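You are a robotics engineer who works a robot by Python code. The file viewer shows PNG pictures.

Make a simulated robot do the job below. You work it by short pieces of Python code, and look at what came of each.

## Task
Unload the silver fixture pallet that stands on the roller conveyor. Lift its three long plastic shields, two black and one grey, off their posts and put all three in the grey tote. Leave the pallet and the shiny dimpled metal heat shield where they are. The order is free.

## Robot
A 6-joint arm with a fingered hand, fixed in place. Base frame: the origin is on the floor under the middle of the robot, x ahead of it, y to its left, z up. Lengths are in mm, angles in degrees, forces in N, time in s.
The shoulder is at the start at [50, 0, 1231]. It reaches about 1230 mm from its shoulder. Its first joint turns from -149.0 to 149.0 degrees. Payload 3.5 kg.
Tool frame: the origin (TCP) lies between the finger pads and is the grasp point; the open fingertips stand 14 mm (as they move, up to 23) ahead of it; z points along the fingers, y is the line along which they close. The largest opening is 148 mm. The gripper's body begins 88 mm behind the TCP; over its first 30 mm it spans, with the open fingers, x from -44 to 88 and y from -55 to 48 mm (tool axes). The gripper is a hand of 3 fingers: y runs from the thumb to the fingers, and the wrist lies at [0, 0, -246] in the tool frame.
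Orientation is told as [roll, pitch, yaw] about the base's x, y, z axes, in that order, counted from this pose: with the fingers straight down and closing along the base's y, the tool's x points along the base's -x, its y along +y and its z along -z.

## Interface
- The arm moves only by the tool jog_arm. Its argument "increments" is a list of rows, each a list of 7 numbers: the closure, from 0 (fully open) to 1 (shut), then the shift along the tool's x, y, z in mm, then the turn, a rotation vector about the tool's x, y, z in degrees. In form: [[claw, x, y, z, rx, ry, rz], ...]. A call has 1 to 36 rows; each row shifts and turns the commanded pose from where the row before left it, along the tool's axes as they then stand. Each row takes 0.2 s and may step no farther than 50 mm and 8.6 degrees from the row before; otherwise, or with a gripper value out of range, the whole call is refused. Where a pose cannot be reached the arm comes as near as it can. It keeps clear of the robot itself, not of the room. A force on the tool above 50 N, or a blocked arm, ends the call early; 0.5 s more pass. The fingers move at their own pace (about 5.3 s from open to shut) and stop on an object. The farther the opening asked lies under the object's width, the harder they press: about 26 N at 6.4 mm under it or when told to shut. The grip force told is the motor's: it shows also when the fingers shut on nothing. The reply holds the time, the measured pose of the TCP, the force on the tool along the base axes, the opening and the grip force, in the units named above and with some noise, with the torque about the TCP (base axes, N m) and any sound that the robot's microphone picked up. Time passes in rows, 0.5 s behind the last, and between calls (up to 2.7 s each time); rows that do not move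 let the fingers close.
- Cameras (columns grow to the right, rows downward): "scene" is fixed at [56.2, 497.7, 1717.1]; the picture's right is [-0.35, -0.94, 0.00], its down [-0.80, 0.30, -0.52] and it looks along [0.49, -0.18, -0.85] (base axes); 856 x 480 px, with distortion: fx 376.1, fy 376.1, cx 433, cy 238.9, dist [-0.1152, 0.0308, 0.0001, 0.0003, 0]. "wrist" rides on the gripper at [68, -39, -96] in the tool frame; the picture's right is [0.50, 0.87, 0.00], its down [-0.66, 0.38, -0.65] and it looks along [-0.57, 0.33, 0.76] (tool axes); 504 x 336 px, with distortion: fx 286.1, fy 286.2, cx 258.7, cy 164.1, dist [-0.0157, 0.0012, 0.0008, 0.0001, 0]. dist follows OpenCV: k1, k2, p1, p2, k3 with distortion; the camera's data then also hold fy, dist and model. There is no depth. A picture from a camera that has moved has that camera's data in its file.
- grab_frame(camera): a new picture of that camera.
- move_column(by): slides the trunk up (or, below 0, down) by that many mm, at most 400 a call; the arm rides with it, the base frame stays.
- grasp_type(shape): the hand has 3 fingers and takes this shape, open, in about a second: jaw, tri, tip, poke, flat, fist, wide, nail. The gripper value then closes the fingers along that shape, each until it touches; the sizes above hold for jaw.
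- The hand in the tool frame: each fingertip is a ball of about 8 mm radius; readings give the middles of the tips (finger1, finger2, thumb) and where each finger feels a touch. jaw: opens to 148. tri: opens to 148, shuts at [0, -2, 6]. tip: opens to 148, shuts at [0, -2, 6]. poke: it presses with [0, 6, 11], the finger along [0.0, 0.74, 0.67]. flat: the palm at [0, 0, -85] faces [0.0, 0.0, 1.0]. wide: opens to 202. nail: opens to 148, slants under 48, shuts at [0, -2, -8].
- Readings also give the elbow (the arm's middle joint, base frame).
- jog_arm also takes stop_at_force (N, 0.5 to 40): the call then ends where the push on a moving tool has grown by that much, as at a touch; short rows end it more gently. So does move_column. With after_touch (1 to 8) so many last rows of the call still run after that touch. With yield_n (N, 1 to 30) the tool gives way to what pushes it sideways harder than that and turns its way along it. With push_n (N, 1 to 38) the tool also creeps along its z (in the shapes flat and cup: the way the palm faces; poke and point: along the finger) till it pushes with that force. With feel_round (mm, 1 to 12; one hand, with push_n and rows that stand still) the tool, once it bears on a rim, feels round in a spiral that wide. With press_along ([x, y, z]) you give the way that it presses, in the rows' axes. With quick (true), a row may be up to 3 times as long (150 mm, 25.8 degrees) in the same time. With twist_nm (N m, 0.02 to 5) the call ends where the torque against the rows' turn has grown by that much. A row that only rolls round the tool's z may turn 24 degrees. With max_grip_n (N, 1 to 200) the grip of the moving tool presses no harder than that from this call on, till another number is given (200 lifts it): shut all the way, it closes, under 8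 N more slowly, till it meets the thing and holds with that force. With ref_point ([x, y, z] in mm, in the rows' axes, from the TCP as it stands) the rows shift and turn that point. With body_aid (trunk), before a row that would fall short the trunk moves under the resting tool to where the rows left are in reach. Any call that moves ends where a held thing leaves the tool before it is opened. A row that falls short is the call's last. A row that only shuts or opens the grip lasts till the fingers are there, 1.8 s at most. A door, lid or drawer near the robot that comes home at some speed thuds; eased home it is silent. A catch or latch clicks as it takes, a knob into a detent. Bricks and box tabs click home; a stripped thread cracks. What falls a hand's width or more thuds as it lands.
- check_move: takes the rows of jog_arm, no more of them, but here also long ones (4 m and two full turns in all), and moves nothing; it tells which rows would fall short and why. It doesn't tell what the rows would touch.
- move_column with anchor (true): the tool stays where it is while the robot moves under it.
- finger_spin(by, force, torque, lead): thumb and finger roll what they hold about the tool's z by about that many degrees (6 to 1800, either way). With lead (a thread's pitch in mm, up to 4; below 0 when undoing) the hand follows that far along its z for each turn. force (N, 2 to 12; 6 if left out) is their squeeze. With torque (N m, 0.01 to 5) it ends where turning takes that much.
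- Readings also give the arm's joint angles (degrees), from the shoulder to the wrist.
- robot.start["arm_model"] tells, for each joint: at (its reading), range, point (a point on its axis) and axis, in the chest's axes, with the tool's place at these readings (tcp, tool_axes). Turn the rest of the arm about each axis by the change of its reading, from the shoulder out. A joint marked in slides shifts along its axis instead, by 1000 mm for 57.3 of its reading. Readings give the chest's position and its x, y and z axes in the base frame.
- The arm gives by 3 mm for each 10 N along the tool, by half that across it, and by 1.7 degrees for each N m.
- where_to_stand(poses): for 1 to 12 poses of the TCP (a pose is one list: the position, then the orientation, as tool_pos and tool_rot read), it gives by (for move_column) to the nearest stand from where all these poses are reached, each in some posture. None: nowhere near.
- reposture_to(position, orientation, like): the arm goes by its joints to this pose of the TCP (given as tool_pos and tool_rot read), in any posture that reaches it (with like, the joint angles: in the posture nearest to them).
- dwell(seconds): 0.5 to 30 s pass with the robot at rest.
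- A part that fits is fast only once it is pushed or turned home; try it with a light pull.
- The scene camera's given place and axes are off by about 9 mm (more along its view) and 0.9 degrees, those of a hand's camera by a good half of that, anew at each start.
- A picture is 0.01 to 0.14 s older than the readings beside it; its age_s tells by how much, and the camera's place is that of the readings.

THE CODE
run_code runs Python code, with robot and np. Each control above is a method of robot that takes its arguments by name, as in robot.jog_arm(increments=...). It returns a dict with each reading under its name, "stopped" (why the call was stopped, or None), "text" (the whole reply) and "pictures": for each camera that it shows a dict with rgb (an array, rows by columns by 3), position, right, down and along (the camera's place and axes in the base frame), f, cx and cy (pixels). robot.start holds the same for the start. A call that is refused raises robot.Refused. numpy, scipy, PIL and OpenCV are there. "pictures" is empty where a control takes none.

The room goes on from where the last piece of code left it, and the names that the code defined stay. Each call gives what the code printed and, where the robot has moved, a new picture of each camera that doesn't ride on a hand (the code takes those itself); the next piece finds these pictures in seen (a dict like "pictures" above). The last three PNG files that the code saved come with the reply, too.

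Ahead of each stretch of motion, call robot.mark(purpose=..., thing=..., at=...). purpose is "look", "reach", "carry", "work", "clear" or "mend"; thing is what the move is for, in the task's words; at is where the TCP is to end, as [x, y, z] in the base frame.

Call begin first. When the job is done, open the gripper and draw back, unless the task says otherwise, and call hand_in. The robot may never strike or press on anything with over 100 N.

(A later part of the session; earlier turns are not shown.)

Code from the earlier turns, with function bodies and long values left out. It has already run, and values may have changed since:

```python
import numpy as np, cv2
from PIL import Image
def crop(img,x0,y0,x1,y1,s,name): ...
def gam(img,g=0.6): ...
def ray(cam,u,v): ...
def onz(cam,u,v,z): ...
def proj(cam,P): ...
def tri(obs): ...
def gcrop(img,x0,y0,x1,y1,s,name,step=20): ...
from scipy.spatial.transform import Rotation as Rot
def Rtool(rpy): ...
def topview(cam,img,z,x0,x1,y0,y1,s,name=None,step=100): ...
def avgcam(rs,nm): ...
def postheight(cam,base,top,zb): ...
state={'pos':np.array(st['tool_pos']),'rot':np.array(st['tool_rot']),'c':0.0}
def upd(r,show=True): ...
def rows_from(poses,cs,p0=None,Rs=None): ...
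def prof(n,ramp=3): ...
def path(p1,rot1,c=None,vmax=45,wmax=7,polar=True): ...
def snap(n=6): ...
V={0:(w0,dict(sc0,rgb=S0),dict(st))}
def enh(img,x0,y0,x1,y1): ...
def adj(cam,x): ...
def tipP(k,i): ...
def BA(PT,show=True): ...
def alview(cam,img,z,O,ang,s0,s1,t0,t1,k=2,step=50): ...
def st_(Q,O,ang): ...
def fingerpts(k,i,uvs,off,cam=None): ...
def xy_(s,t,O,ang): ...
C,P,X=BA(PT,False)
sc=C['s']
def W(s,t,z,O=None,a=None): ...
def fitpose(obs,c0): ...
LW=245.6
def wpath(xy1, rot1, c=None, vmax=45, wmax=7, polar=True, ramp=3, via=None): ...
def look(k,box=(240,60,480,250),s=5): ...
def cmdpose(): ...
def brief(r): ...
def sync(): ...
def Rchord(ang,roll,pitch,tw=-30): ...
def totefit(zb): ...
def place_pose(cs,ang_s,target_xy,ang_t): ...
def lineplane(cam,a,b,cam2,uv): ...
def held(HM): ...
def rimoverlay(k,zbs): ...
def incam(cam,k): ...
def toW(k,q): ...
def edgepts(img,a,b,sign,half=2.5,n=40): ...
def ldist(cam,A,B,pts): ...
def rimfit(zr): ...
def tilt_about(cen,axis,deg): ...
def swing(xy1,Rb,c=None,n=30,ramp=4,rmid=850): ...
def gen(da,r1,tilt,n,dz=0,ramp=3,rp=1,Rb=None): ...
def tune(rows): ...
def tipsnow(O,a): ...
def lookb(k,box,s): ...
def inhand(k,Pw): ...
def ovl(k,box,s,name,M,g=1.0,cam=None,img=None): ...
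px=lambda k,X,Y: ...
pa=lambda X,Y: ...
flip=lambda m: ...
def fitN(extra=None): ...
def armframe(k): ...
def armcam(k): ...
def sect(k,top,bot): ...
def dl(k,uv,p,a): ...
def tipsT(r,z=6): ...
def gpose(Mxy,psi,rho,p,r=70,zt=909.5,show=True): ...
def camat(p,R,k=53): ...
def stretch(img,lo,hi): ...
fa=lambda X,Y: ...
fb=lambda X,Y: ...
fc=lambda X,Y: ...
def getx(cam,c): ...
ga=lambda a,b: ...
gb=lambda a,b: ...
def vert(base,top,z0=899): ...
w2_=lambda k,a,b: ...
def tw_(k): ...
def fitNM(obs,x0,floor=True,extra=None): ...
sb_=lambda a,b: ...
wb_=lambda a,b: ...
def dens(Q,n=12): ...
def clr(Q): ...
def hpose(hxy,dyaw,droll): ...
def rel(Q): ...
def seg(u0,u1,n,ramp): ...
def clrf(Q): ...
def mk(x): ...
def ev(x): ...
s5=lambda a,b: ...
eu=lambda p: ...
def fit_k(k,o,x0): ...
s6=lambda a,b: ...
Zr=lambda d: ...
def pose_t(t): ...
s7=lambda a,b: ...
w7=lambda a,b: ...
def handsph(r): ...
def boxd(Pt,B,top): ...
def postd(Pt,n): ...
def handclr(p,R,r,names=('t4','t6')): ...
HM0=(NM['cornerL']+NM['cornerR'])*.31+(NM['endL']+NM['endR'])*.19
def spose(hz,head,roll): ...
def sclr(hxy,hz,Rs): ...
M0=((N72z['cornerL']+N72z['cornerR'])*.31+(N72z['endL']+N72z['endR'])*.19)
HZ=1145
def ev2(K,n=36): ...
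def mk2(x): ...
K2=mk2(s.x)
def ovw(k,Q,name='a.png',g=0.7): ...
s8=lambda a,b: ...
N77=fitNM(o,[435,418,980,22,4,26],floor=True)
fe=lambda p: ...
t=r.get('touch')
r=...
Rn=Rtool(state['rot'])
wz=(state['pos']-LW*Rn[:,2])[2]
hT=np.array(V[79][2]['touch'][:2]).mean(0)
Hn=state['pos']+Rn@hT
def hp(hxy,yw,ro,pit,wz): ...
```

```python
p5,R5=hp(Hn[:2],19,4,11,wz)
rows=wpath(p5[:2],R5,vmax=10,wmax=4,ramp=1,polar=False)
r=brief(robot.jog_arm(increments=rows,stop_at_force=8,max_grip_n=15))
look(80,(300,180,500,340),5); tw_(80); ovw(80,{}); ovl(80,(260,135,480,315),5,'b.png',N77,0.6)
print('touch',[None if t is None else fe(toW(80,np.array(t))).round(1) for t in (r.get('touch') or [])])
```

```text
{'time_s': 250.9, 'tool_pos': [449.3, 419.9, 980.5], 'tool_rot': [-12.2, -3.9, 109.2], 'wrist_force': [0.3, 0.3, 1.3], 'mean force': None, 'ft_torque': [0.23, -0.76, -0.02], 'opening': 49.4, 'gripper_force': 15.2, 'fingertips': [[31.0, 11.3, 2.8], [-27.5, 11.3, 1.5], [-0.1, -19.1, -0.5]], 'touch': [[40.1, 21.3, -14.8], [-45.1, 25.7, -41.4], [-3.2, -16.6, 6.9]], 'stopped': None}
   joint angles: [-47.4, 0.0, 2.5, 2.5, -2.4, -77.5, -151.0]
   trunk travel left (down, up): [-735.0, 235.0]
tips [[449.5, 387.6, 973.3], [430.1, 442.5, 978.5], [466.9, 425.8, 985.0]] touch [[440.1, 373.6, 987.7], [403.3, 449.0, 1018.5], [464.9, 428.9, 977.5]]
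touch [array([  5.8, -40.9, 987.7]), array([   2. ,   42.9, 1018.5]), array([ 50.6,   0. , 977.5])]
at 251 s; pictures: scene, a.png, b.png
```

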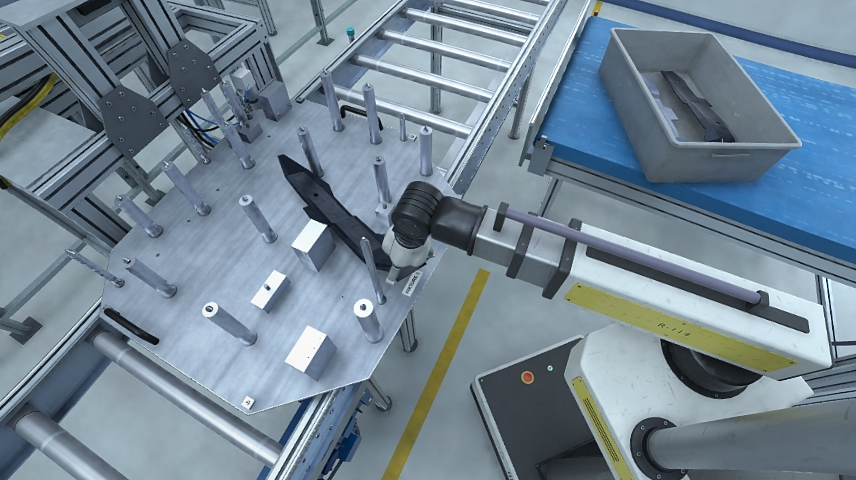

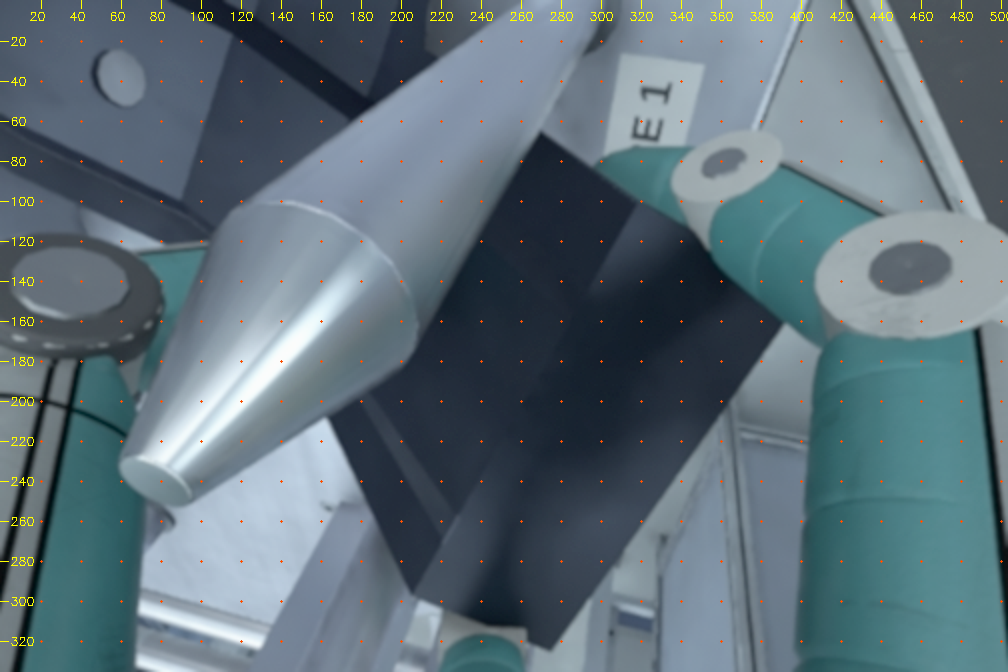

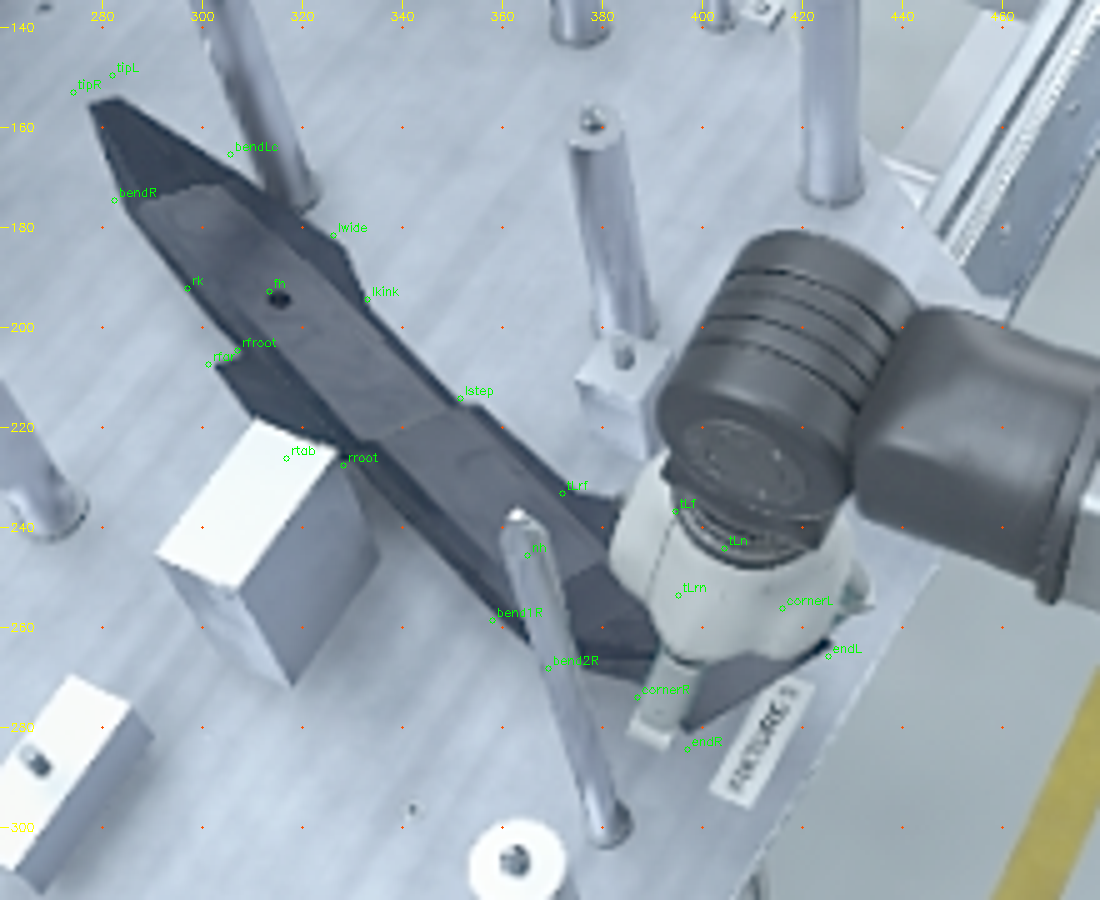

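```python
print(state['r']['text'])
print('hT',hT,'HM0',HM0,'M0',M0,'K2',K2,'HZ',HZ)
look(81,box=(330,130,520,330),s=5)
Image.fromarray(V[81][1]['rgb']).resize((1712,960)).save('c.png')
```

```text
time_s: 250.9
tool_pos: [449.3, 419.9, 980.5]
tool_rot: [-12.2, -3.9, 109.2]
wrist_force: [0.3, 0.3, 1.3]
ft_torque: [0.23, -0.76, -0.02]
opening: 49.4
gripper_force: 15.2
shape: wide
fingertips: [[31.0, 11.3, 2.8], [-27.5, 11.3, 1.5], [-0.1, -19.1, -0.5]]
touch: [[40.1, 21.3, -14.8], [-45.1, 25.7, -41.4], [-3.2, -16.6, 6.9]]
joint angles: [-47.4, 0.0, 2.5, 2.5, -2.4, -77.5, -151.0]
elbow: [337.2, 316.2, 1220.3]
joints allow a turn about the tool's z of: [320.0, -20.0]
trunk travel left (down, up): [-735.0, 235.0]
chest position: [-0.4, 1.0, 1218.5]
chest axes: [[1.0, -0.0001, 0.0001], [0.0001, 1.0, -0.0001], [-0.0001, 0.0001, 1.0]]
hT [ -1.    23.5  -31.45] HM0 [479.48 793.26 957.77] M0 [418.47 408.81 972.55] K2 [[431.07 409.91  24.5 ]
 [474.25 393.21  30.59]
 [505.7  433.85  32.25]
 [521.87 509.8   22.3 ]
 [521.12 576.75  13.  ]] HZ 1145
at 251 s; pictures: a.png, b.png, c.png
```

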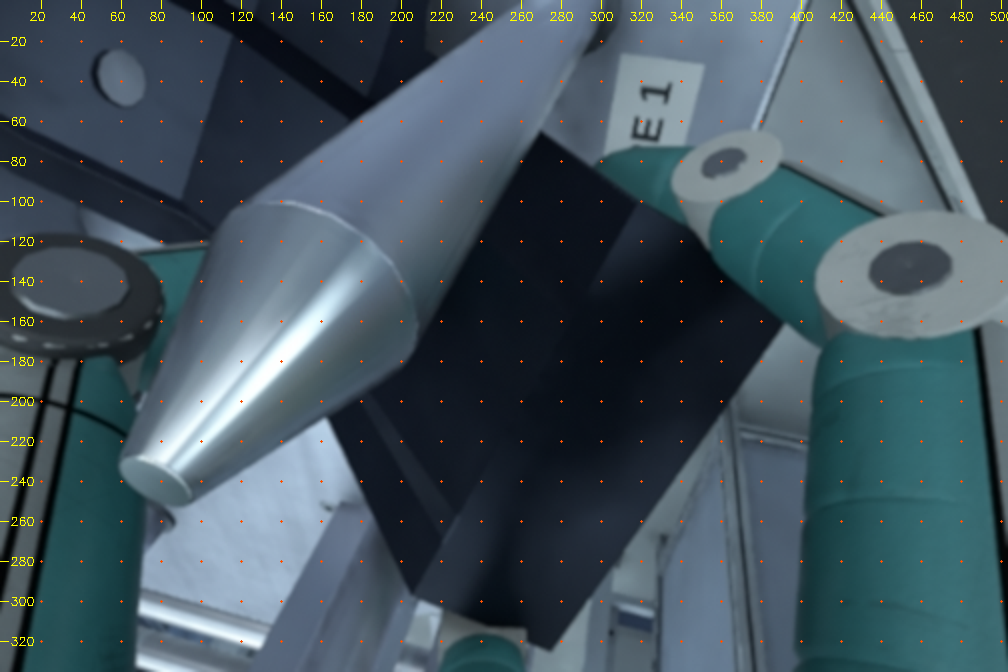

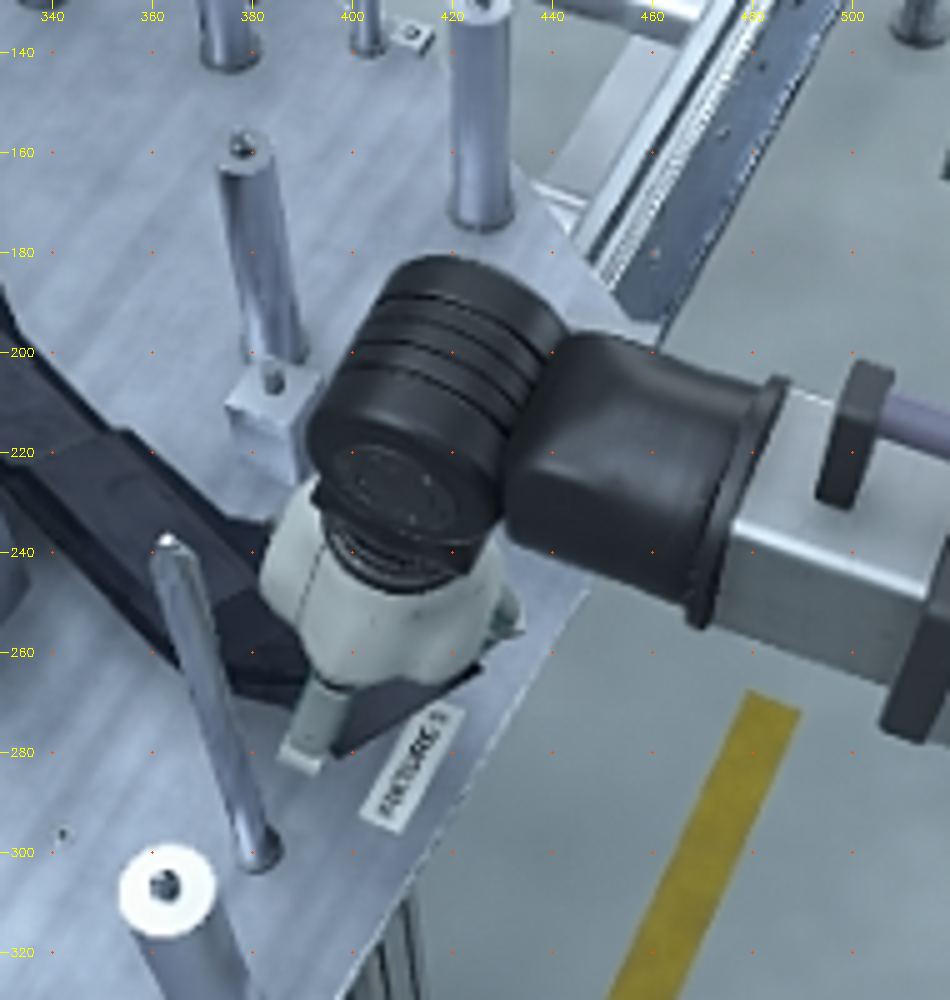

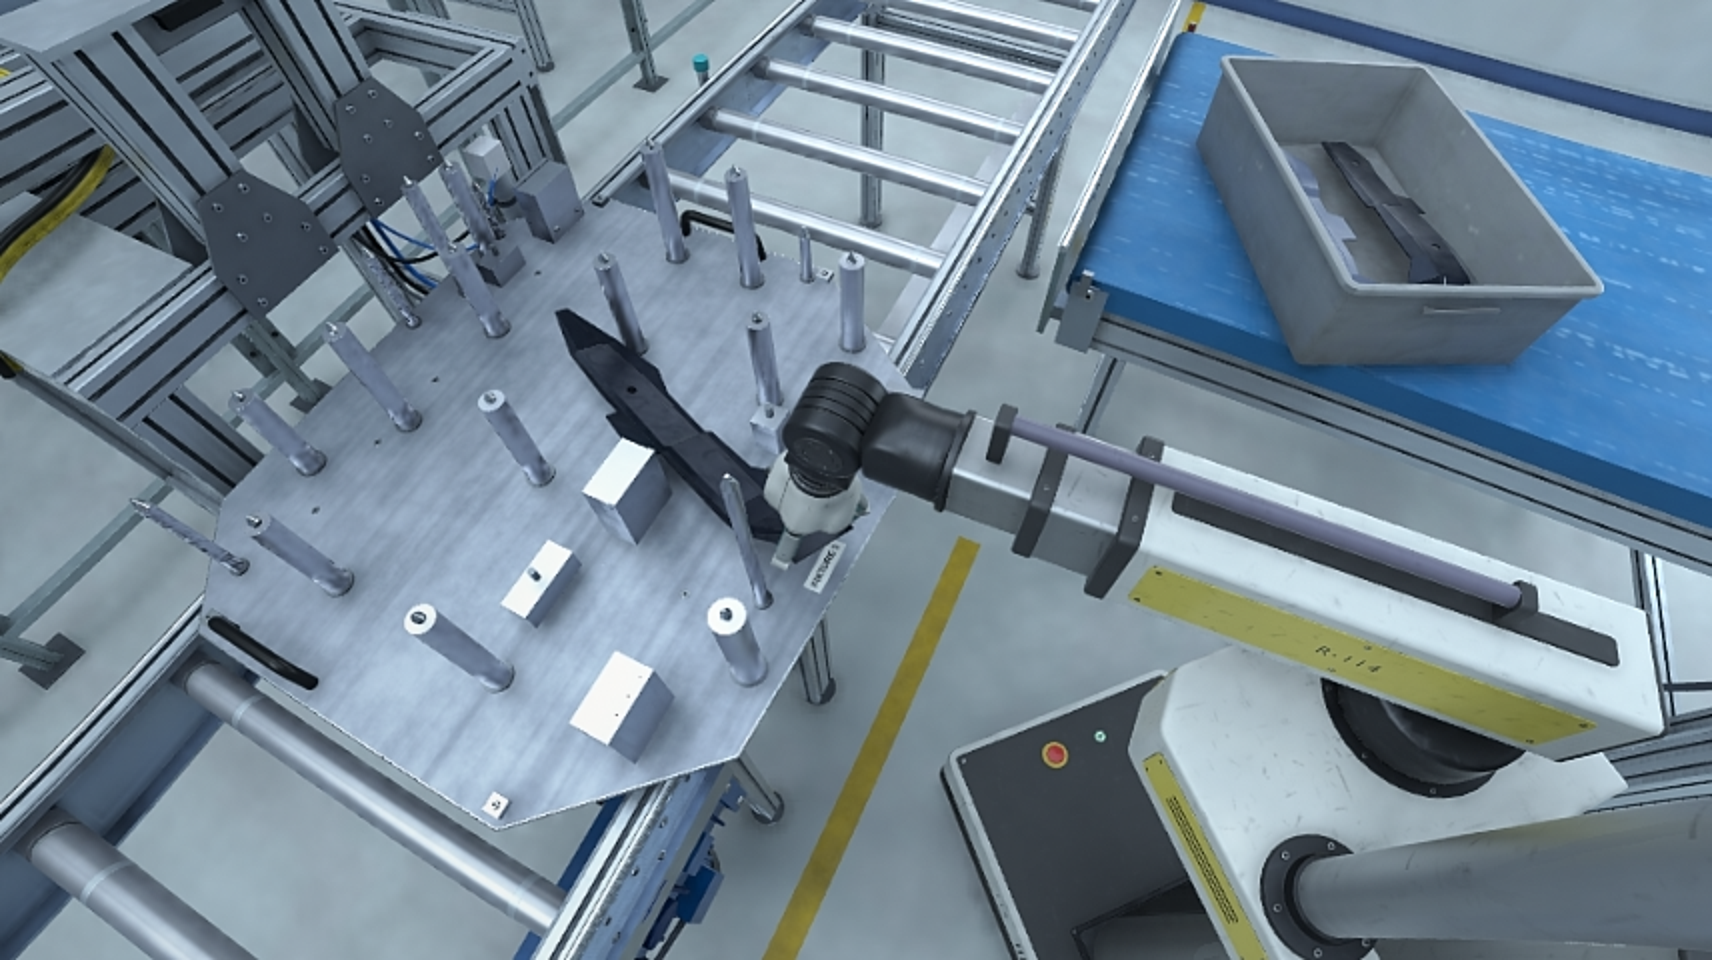

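```python
robot.mark(purpose="mend",thing="narrow black plastic shield",at=[449,420,1050])
r=brief(robot.move_column(by=70,stop_at_force=6))
look(82,box=(260,130,460,330),s=5); tw_(82)
```

```text
{'time_s': 255.8, 'tool_pos': [451.1, 420.1, 1048.1], 'tool_rot': [-10.6, -4.0, 108.6], 'wrist_force': [0.7, -0.1, -1.6], 'mean force': None, 'ft_torque': [-0.17, 0.03, -0.4], 'opening': 44.8, 'gripper_force': 14.6, 'fingertips': [[32.2, 7.5, 2.2], [-26.3, 8.7, 2.2], [-0.6, -14.9, -0.3]], 'touch': [[41.1, 18.0, -16.7], [-42.8, 25.7, -44.0], [-1.5, -9.4, 4.7]], 'stopped': None}
   joint angles: [-47.1, 0.0, 2.6, 2.7, -1.7, -78.7, -150.9]
   trunk travel left (down, up): [-805.0, 165.0]
tips [[454.7, 387.7, 1042.3], [434.9, 442.6, 1046.2], [464.8, 425.1, 1051.2]] touch [[444.8, 373.8, 1058.3], [406.7, 447.4, 1089.5], [460.1, 424.9, 1045.3]]
at 256 s; pictures: scene, a.png, b.png
```

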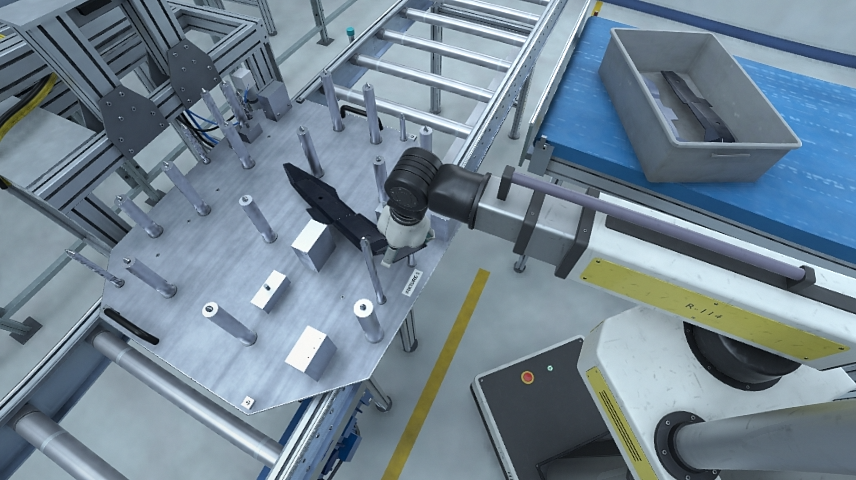

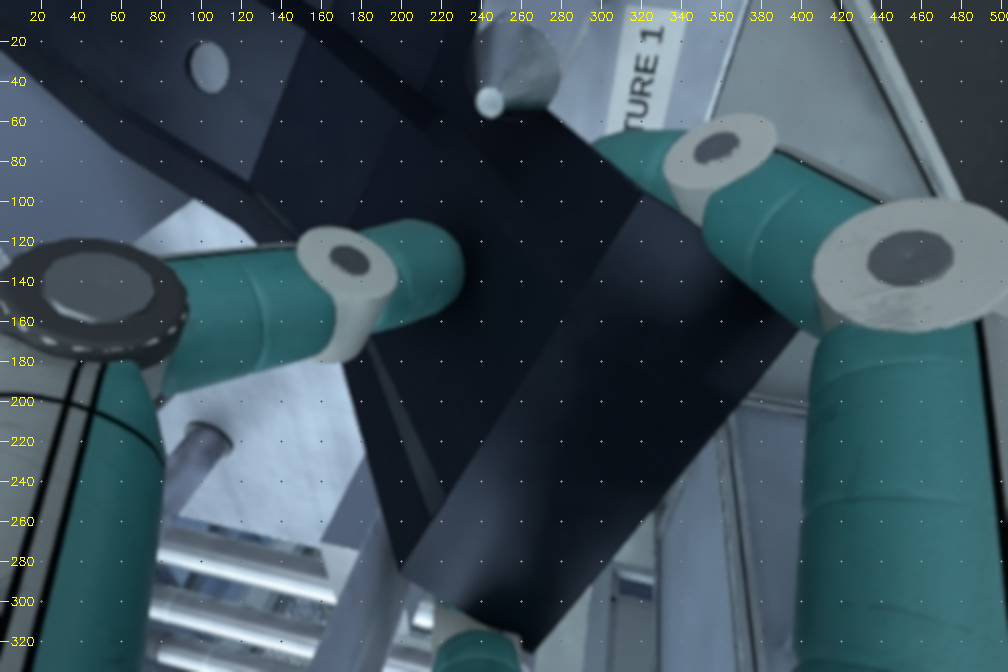

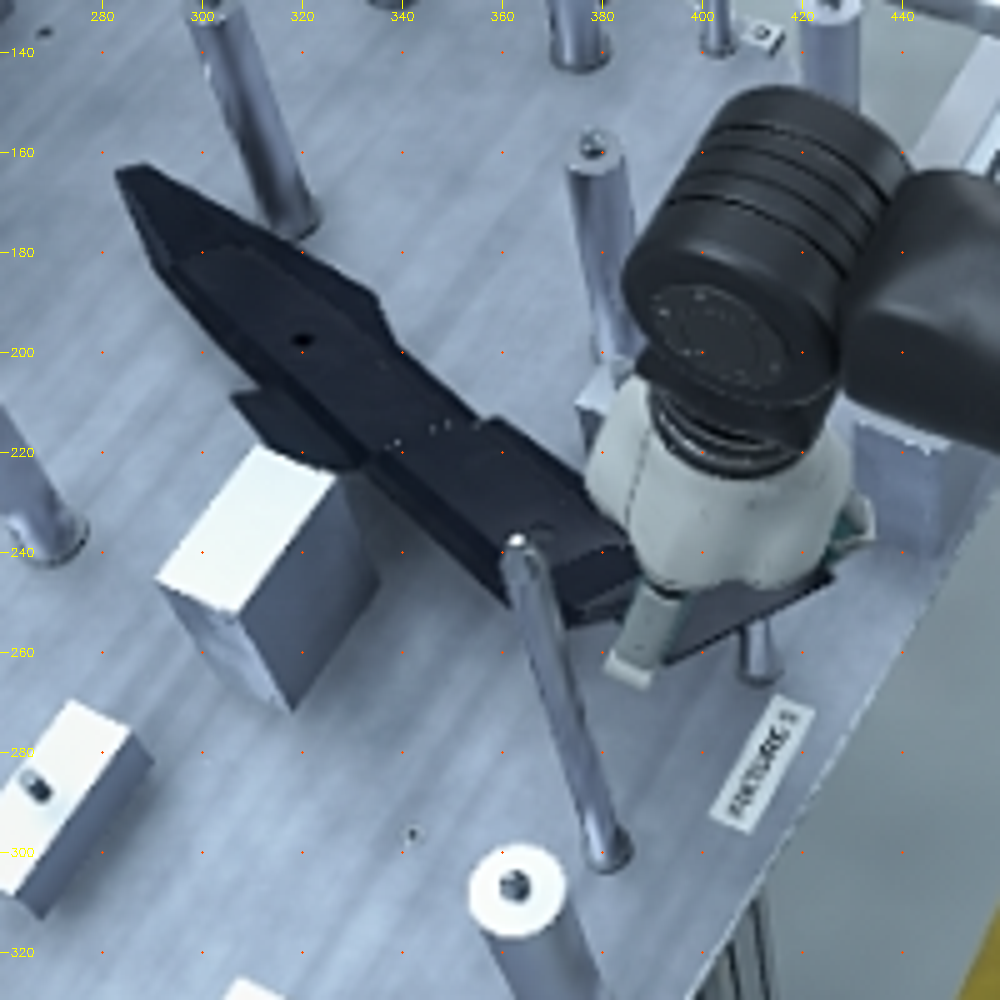

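```python
s5=lambda a,b,x0=260,y0=130:(x0+a/5-.5,y0+b/5-.5)
obs=[('tipR',sc,s5(116,172),1),('tipL',sc,s5(148,164),1),('bendR',sc,s5(155,272),1.5),('fh',sc,s5(303,340),1),('rfar',sc,s5(231,396),1),('lwide',sc,s5(376,297),1),('endR',sc,s5(668,664),1),('endL',sc,s5(835,579),1),
     ('endL',C[82],wb_(798,327),2),('endR',C[82],wb_(530,652),2),('cornerR',C[82],wb_(402,569),2),('nh',C[82],wb_(209,67),2)]
x0=np.r_[430,412,1070,Rot.from_euler('ZYX',[26,11,18],degrees=True).as_rotvec(degrees=True)]
Q=fitNM(obs,x0)
for k,v in Q.items(): print(k,v.round(0))
ovl(82,(260,130,460,330),5,'b.png',Q,0.7); ovw(82,Q)
sync(); print(state['pos'],state['rot'])
hxy=(state['pos']+Rtool(state['rot'])@hT); print('hinge',hxy)
for yw,ro,pit in[(19,4,11),(19,4,5),(19,4,0),(19,2,0),(19,0,0),(19,0,-4)]:
    p,R=hp(hxy[:2],yw,ro,pit,1290); print(yw,ro,pit,p.round(1),handclr(p,R,25))
```

```text
[ 441.2  419.2 1068.7   12.8   19.7   23. ] [-0.6  0.3  0.4 -2.1  0.2  0.2  0.  -0.  -0.1  0.8 -0.3 -1.  -1.4  0.6
 -0.6 -0.2  4.6 -0.5 -0.8 -0.5 -0.9  0.4  1.3  0.9 -0. ]
yaw,pitch,roll [25.8 16.4 16.9]
endR [ 398.  446. 1087.]
cornerR [ 427.  459. 1082.]
bend2R [ 468.  482. 1016.]
bend1R [503. 499. 997.]
rroot [611. 545. 964.]
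rtab [614. 572. 982.]
rfar [686. 597. 955.]
rfroot [702. 582. 933.]
rk [748. 600. 925.]
bendR [810. 626. 926.]
tipR [862. 634. 956.]
tipL [866. 612. 959.]
bendLc [835. 561. 910.]
lwide [776. 516. 902.]
lkink [727. 508. 911.]
lstep [646. 477. 935.]
tLrf [570. 444. 963.]
tLf [542. 395. 974.]
tLn [512. 380. 988.]
tLrn [492. 411. 997.]
cornerL [ 456.  380. 1056.]
endL [ 427.  368. 1061.]
nh [534. 473. 986.]
fh [737. 558. 925.]
[ 449.61  419.63 1049.54] [-10.98  -4.   109.01]
hinge [ 422.41  409.36 1075.95]
19 4 11 [ 449.6  419.6 1049.5] {'t4': (14, 'f2'), 't6': (18, 'f1')}
19 4 5 [ 446.8  418.9 1045.9] {'t4': (14, 'f2'), 't6': (21, 'f1')}
19 4 0 [ 444.2  418.1 1045. ] {'t4': (13, 'f2'), 't6': (23, 'th')}
19 2 0 [ 444.6  417.1 1044.5] {'t4': (13, 'f2'), 't6': (22, 'th')}
19 0 0 [ 445.   416.1 1044.4] {'t4': (12, 'f2'), 't6': (21, 'th')}
19 0 -4 [ 442.8  415.3 1045. ] {'t4': (12, 'f2'), 't6': (21, 'th'), 'arm_t6': 187}
at 256 s; pictures: scene, b.png, a.png
```

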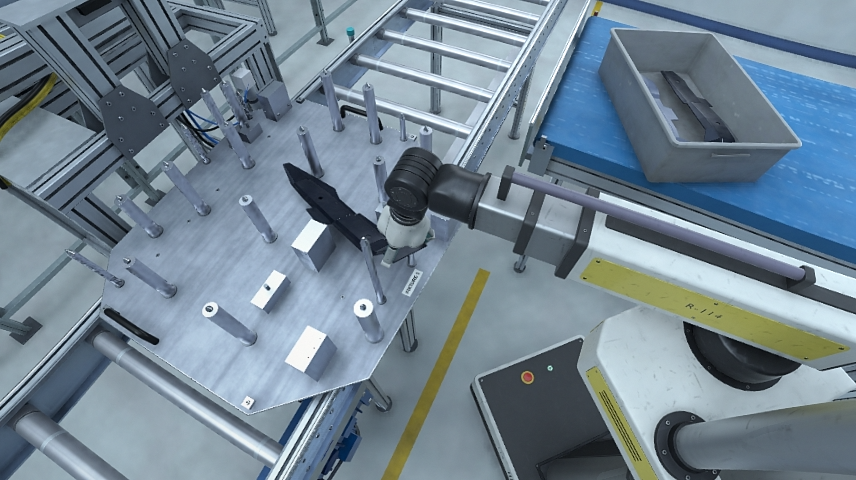

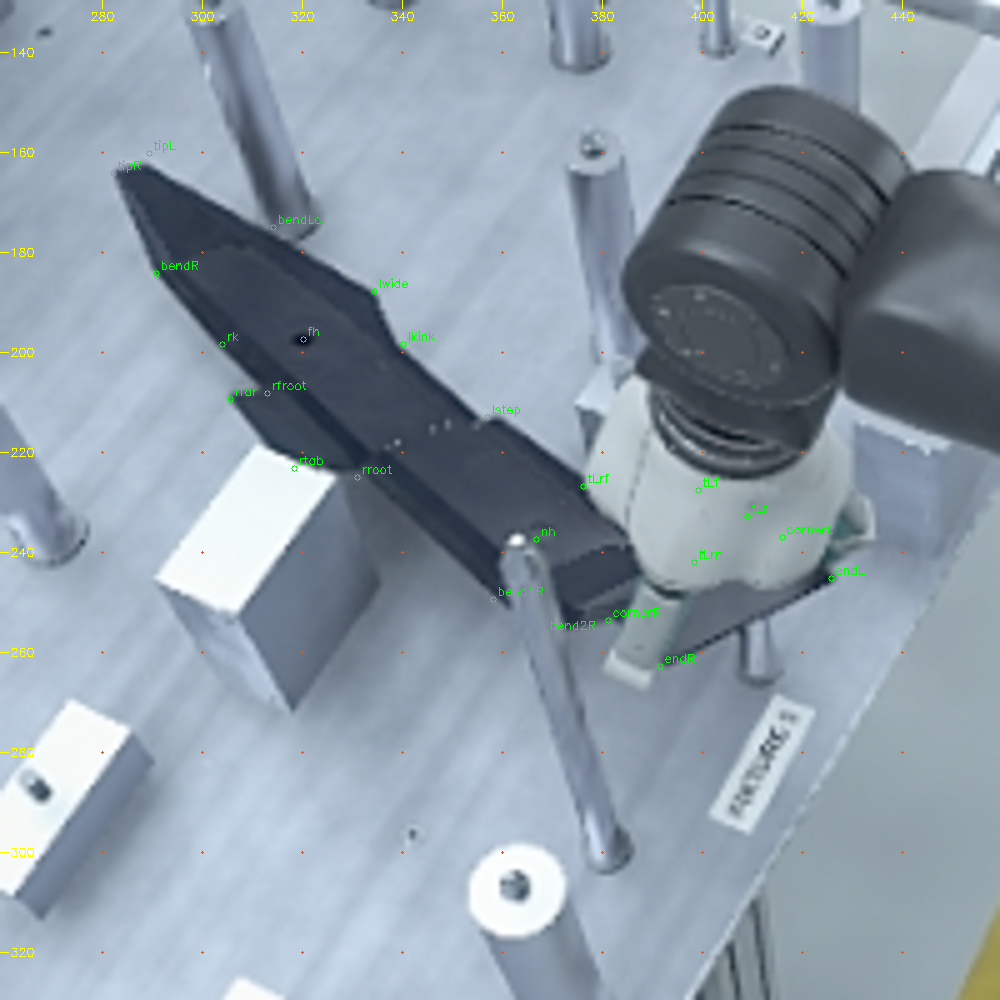

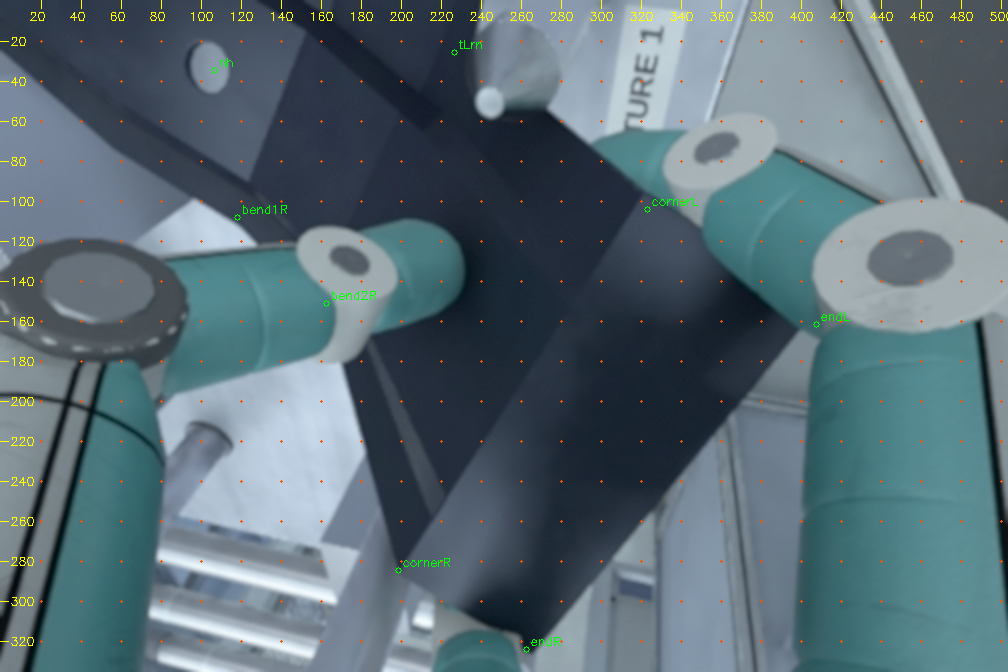

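```python
for h in[(422.4,409.4),(426,410),(429,410),(431,410)]:
  for yw,ro,pit in[(19,2,1),(19,4,1)]:
    for wz in(1290,1325,1360):
        p,R=hp(np.array(h),yw,ro,pit,wz); print(h,yw,ro,pit,wz,p.round(1),(p+R@hT)[2].round(),handclr(p,R,25))
for hz in(1076,1110,1145):
    Rs,tau=spose(hz,23.2,16); print(hz,round(tau,1),[np.round(sclr(np.array(h),hz,Rs)) for h in[(422.4,409.4),(429,410)]])
```

```text
(422.4, 409.4) 19 2 1 1290 [ 445.1  417.3 1044.6] 1076.0 {'t4': (13, 'f2'), 't6': (22, 'th')}
(422.4, 409.4) 19 2 1 1325 [ 445.1  417.3 1079.6] 1111.0 {'t4': (13, 'f2'), 't6': (24, 'th')}
(422.4, 409.4) 19 2 1 1360 [ 445.1  417.3 1114.6] 1146.0 {'t4': (13, 'f2'), 't6': (46, 'f1')}
(422.4, 409.4) 19 4 1 1290 [ 444.8  418.3 1045. ] 1076.0 {'t4': (13, 'f2'), 't6': (23, 'th')}
(422.4, 409.4) 19 4 1 1325 [ 444.8  418.3 1080. ] 1111.0 {'t4': (13, 'f2'), 't6': (25, 'f1')}
(422.4, 409.4) 19 4 1 1360 [ 444.8  418.3 1115. ] 1146.0 {'t4': (13, 'f2'), 't6': (46, 'f1')}
(426, 410) 19 2 1 1290 [ 448.7  417.9 1044.6] 1076.0 {'t4': (11, 'f2'), 't6': (19, 'f1')}
(426, 410) 19 2 1 1325 [ 448.7  417.9 1079.6] 1111.0 {'t4': (11, 'f2'), 't6': (21, 'f1')}
(426, 410) 19 2 1 1360 [ 448.7  417.9 1114.6] 1146.0 {'t4': (11, 'f2'), 't6': (44, 'f1')}
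(426, 410) 19 4 1 1290 [ 448.4  418.9 1045. ] 1076.0 {'t4': (12, 'f2'), 't6': (20, 'f1')}
(426, 410) 19 4 1 1325 [ 448.4  418.9 1080. ] 1111.0 {'t4': (12, 'f2'), 't6': (21, 'f1')}
(426, 410) 19 4 1 1360 [ 448.4  418.9 1115. ] 1146.0 {'t4': (12, 'f2'), 't6': (44, 'f1')}
(429, 410) 19 2 1 1290 [ 451.7  417.9 1044.6] 1076.0 {'t4': (11, 'f2'), 't6': (16, 'f1')}
(429, 410) 19 2 1 1325 [ 451.7  417.9 1079.6] 1111.0 {'t4': (11, 'f2'), 't6': (18, 'f1')}
(429, 410) 19 2 1 1360 [ 451.7  417.9 1114.6] 1146.0 {'t4': (11, 'f2'), 't6': (42, 'f1')}
(429, 410) 19 4 1 1290 [ 451.4  418.9 1045. ] 1076.0 {'t4': (11, 'f2'), 't6': (17, 'f1')}
(429, 410) 19 4 1 1325 [ 451.4  418.9 1080. ] 1111.0 {'t4': (11, 'f2'), 't6': (18, 'f1')}
(429, 410) 19 4 1 1360 [ 451.4  418.9 1115. ] 1146.0 {'t4': (11, 'f2'), 't6': (42, 'f1')}
(431, 410) 19 2 1 1290 [ 453.7  417.9 1044.6] 1076.0 {'t4': (11, 'f2'), 't6': (14, 'f1')}
(431, 410) 19 2 1 1325 [ 453.7  417.9 1079.6] 1111.0 {'t4': (11, 'f2'), 't6': (16, 'f1')}
(431, 410) 19 2 1 1360 [ 453.7  417.9 1114.6] 1146.0 {'t4': (11, 'f2'), 't6': (41, 'f1')}
(431, 410) 19 4 1 1290 [ 453.4  418.9 1045. ] 1076.0 {'t4': (11, 'f2'), 't6': (15, 'f1')}
(431, 410) 19 4 1 1325 [ 453.4  418.9 1080. ] 1111.0 {'t4': (11, 'f2'), 't6': (17, 'f1')}
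(431, 410) 19 4 1 1360 [ 453.4  418.9 1115. ] 1146.0 {'t4': (11, 'f2'), 't6': (41, 'f1')}
1076 18.1 [array([ 20.,   3.,   6., 102., 143.,  -2.]), array([ 23.,  -1.,   0., 102., 138.,   2.])]
1110 23.7 [array([ 20.,  -6.,  16., 108., 156.,  -5.]), array([ 23.,   0.,  11., 107., 151.,  -2.])]
1145 28.8 [array([ 20.,  -4.,  26., 114., 172.,  -1.]), array([ 23.,  -6.,  20., 114., 167.,   3.])]
at 256 s; pictures: none, as the robot has not moved
```

```python
sync()
p,R=hp(np.array([426.5,412.5]),19,3,2,1290)
rows=wpath(p[:2],R,vmax=4,wmax=2.0,ramp=2); print(len(rows))
robot.mark(purpose="mend",thing="narrow black plastic shield",at=[float(p[0]),float(p[1]),1115])
r=brief(robot.jog_arm(increments=rows,stop_at_force=8))
look(83,box=(260,130,460,330),s=5); tw_(83)
```

```text
7
{'time_s': 257.4, 'tool_pos': [448.9, 422.4, 1044.8], 'tool_rot': [-3.1, -3.1, 109.5], 'wrist_force': [-0.4, -0.7, 1.3], 'mean force': None, 'ft_torque': [0.09, -0.63, -0.12], 'opening': 47.7, 'gripper_force': 15.5, 'fingertips': [[31.7, 8.7, 3.4], [-24.9, 12.7, 2.2], [0.1, -16.7, 0.7]], 'touch': [[40.8, 19.1, -15.7], [-43.4, 25.9, -40.2], [-2.7, -13.8, 5.7]], 'stopped': None}
   joint angles: [-45.9, 0.0, 3.5, 3.6, 1.4, -85.9, -153.5]
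   trunk travel left (down, up): [-805.0, 165.0]
tips [[451.4, 389.9, 1039.2], [428.7, 441.8, 1043.3], [464.7, 427.9, 1045.0]] touch [[444.0, 376.6, 1057.2], [408.7, 451.9, 1085.8], [461.2, 429.9, 1040.0]]
at 257 s; pictures: scene, a.png, b.png
```

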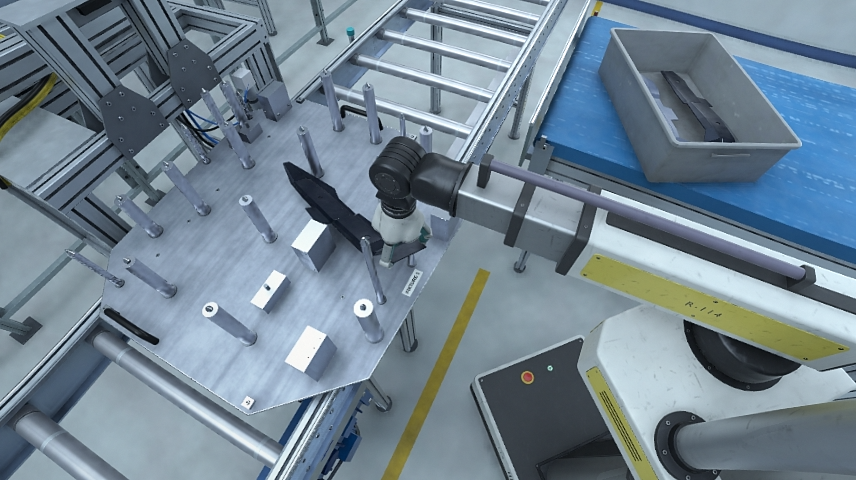

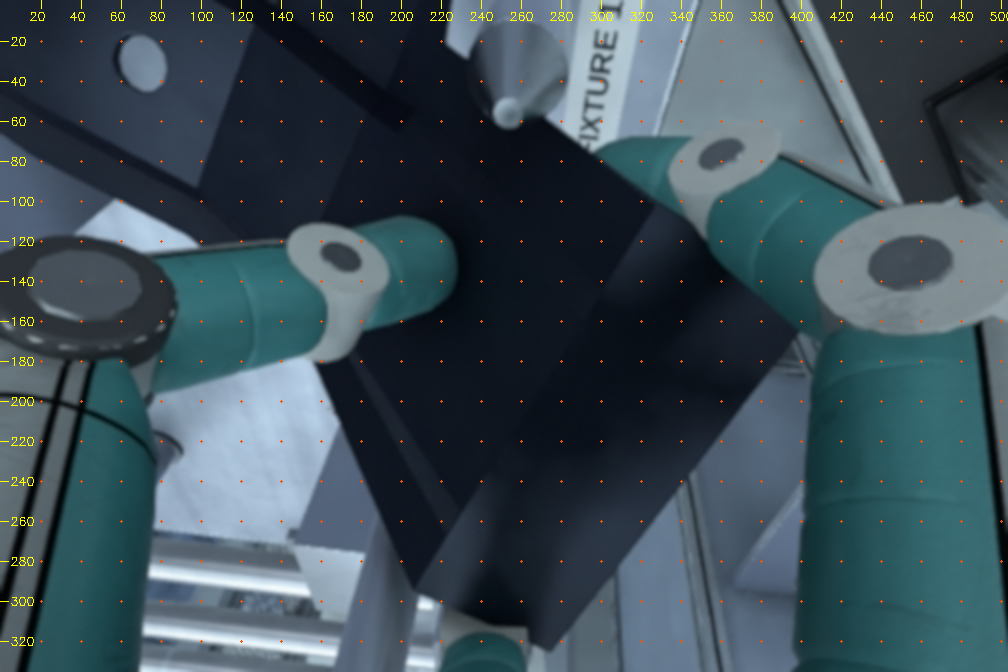

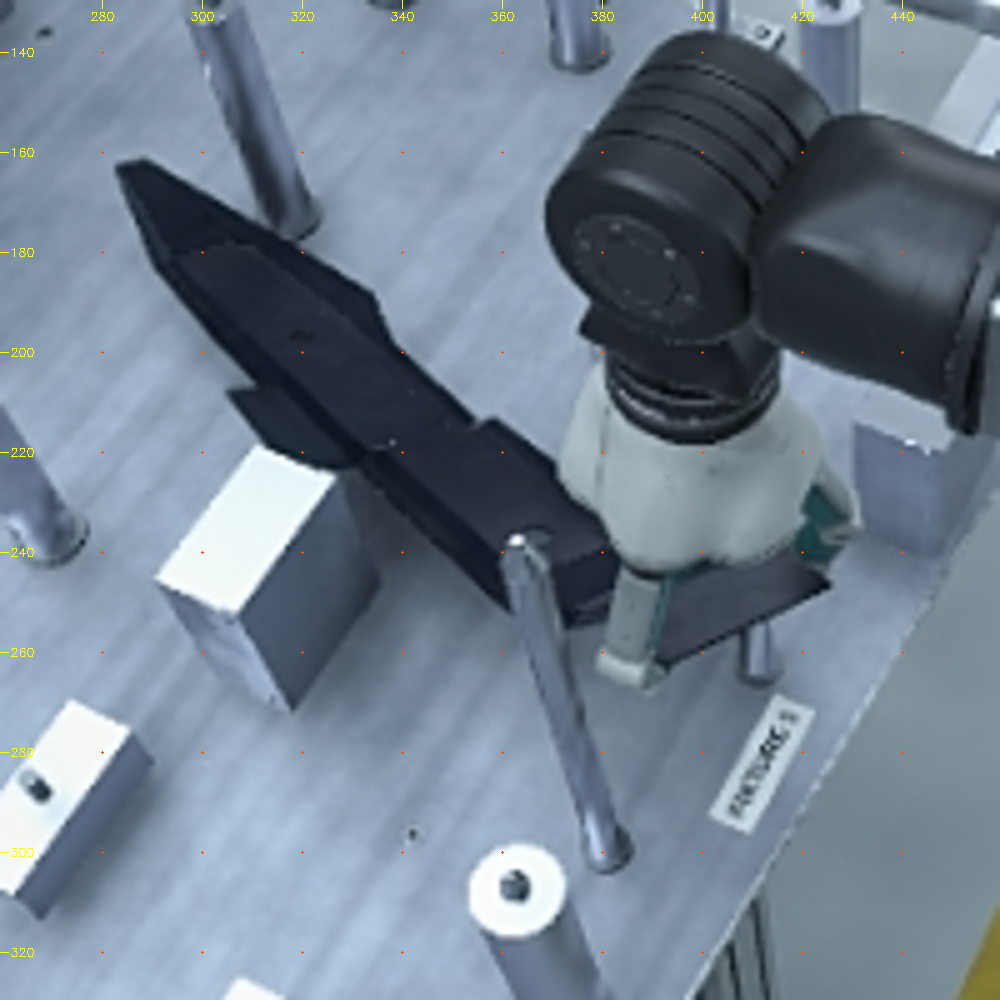

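```python
r=brief(robot.move_column(by=70,stop_at_force=7))
look(84,box=(260,120,460,320),s=5); tw_(84)
```

```text
{'time_s': 262.1, 'tool_pos': [450.5, 422.3, 1109.7], 'tool_rot': [-1.8, -2.7, 109.1], 'wrist_force': [0.1, 0.2, -1.7], 'mean force': None, 'ft_torque': [-0.1, 0.05, -0.1], 'opening': 45.4, 'gripper_force': 15.1, 'fingertips': [[31.4, 10.4, 4.3], [-25.4, 10.0, 2.7], [-0.5, -15.1, 1.3]], 'touch': [[40.6, 21.7, -16.3], [-42.8, 27.6, -44.2], None], 'stopped': 'the held thing left the tool; the commanded pose is now the measured one'}
   joint angles: [-45.8, 0.0, 3.7, 3.7, 1.7, -87.1, -153.3]
   trunk travel left (down, up): [-870.0, 100.0]
   stopped: the held thing left the tool; the commanded pose is now the measured one
tips [[451.0, 389.5, 1103.6], [432.8, 443.2, 1107.9], [464.6, 427.8, 1108.9]] touch [[443.0, 376.0, 1123.4], [409.8, 451.3, 1155.0], None]
at 264 s; pictures: scene, a.png, b.png
```

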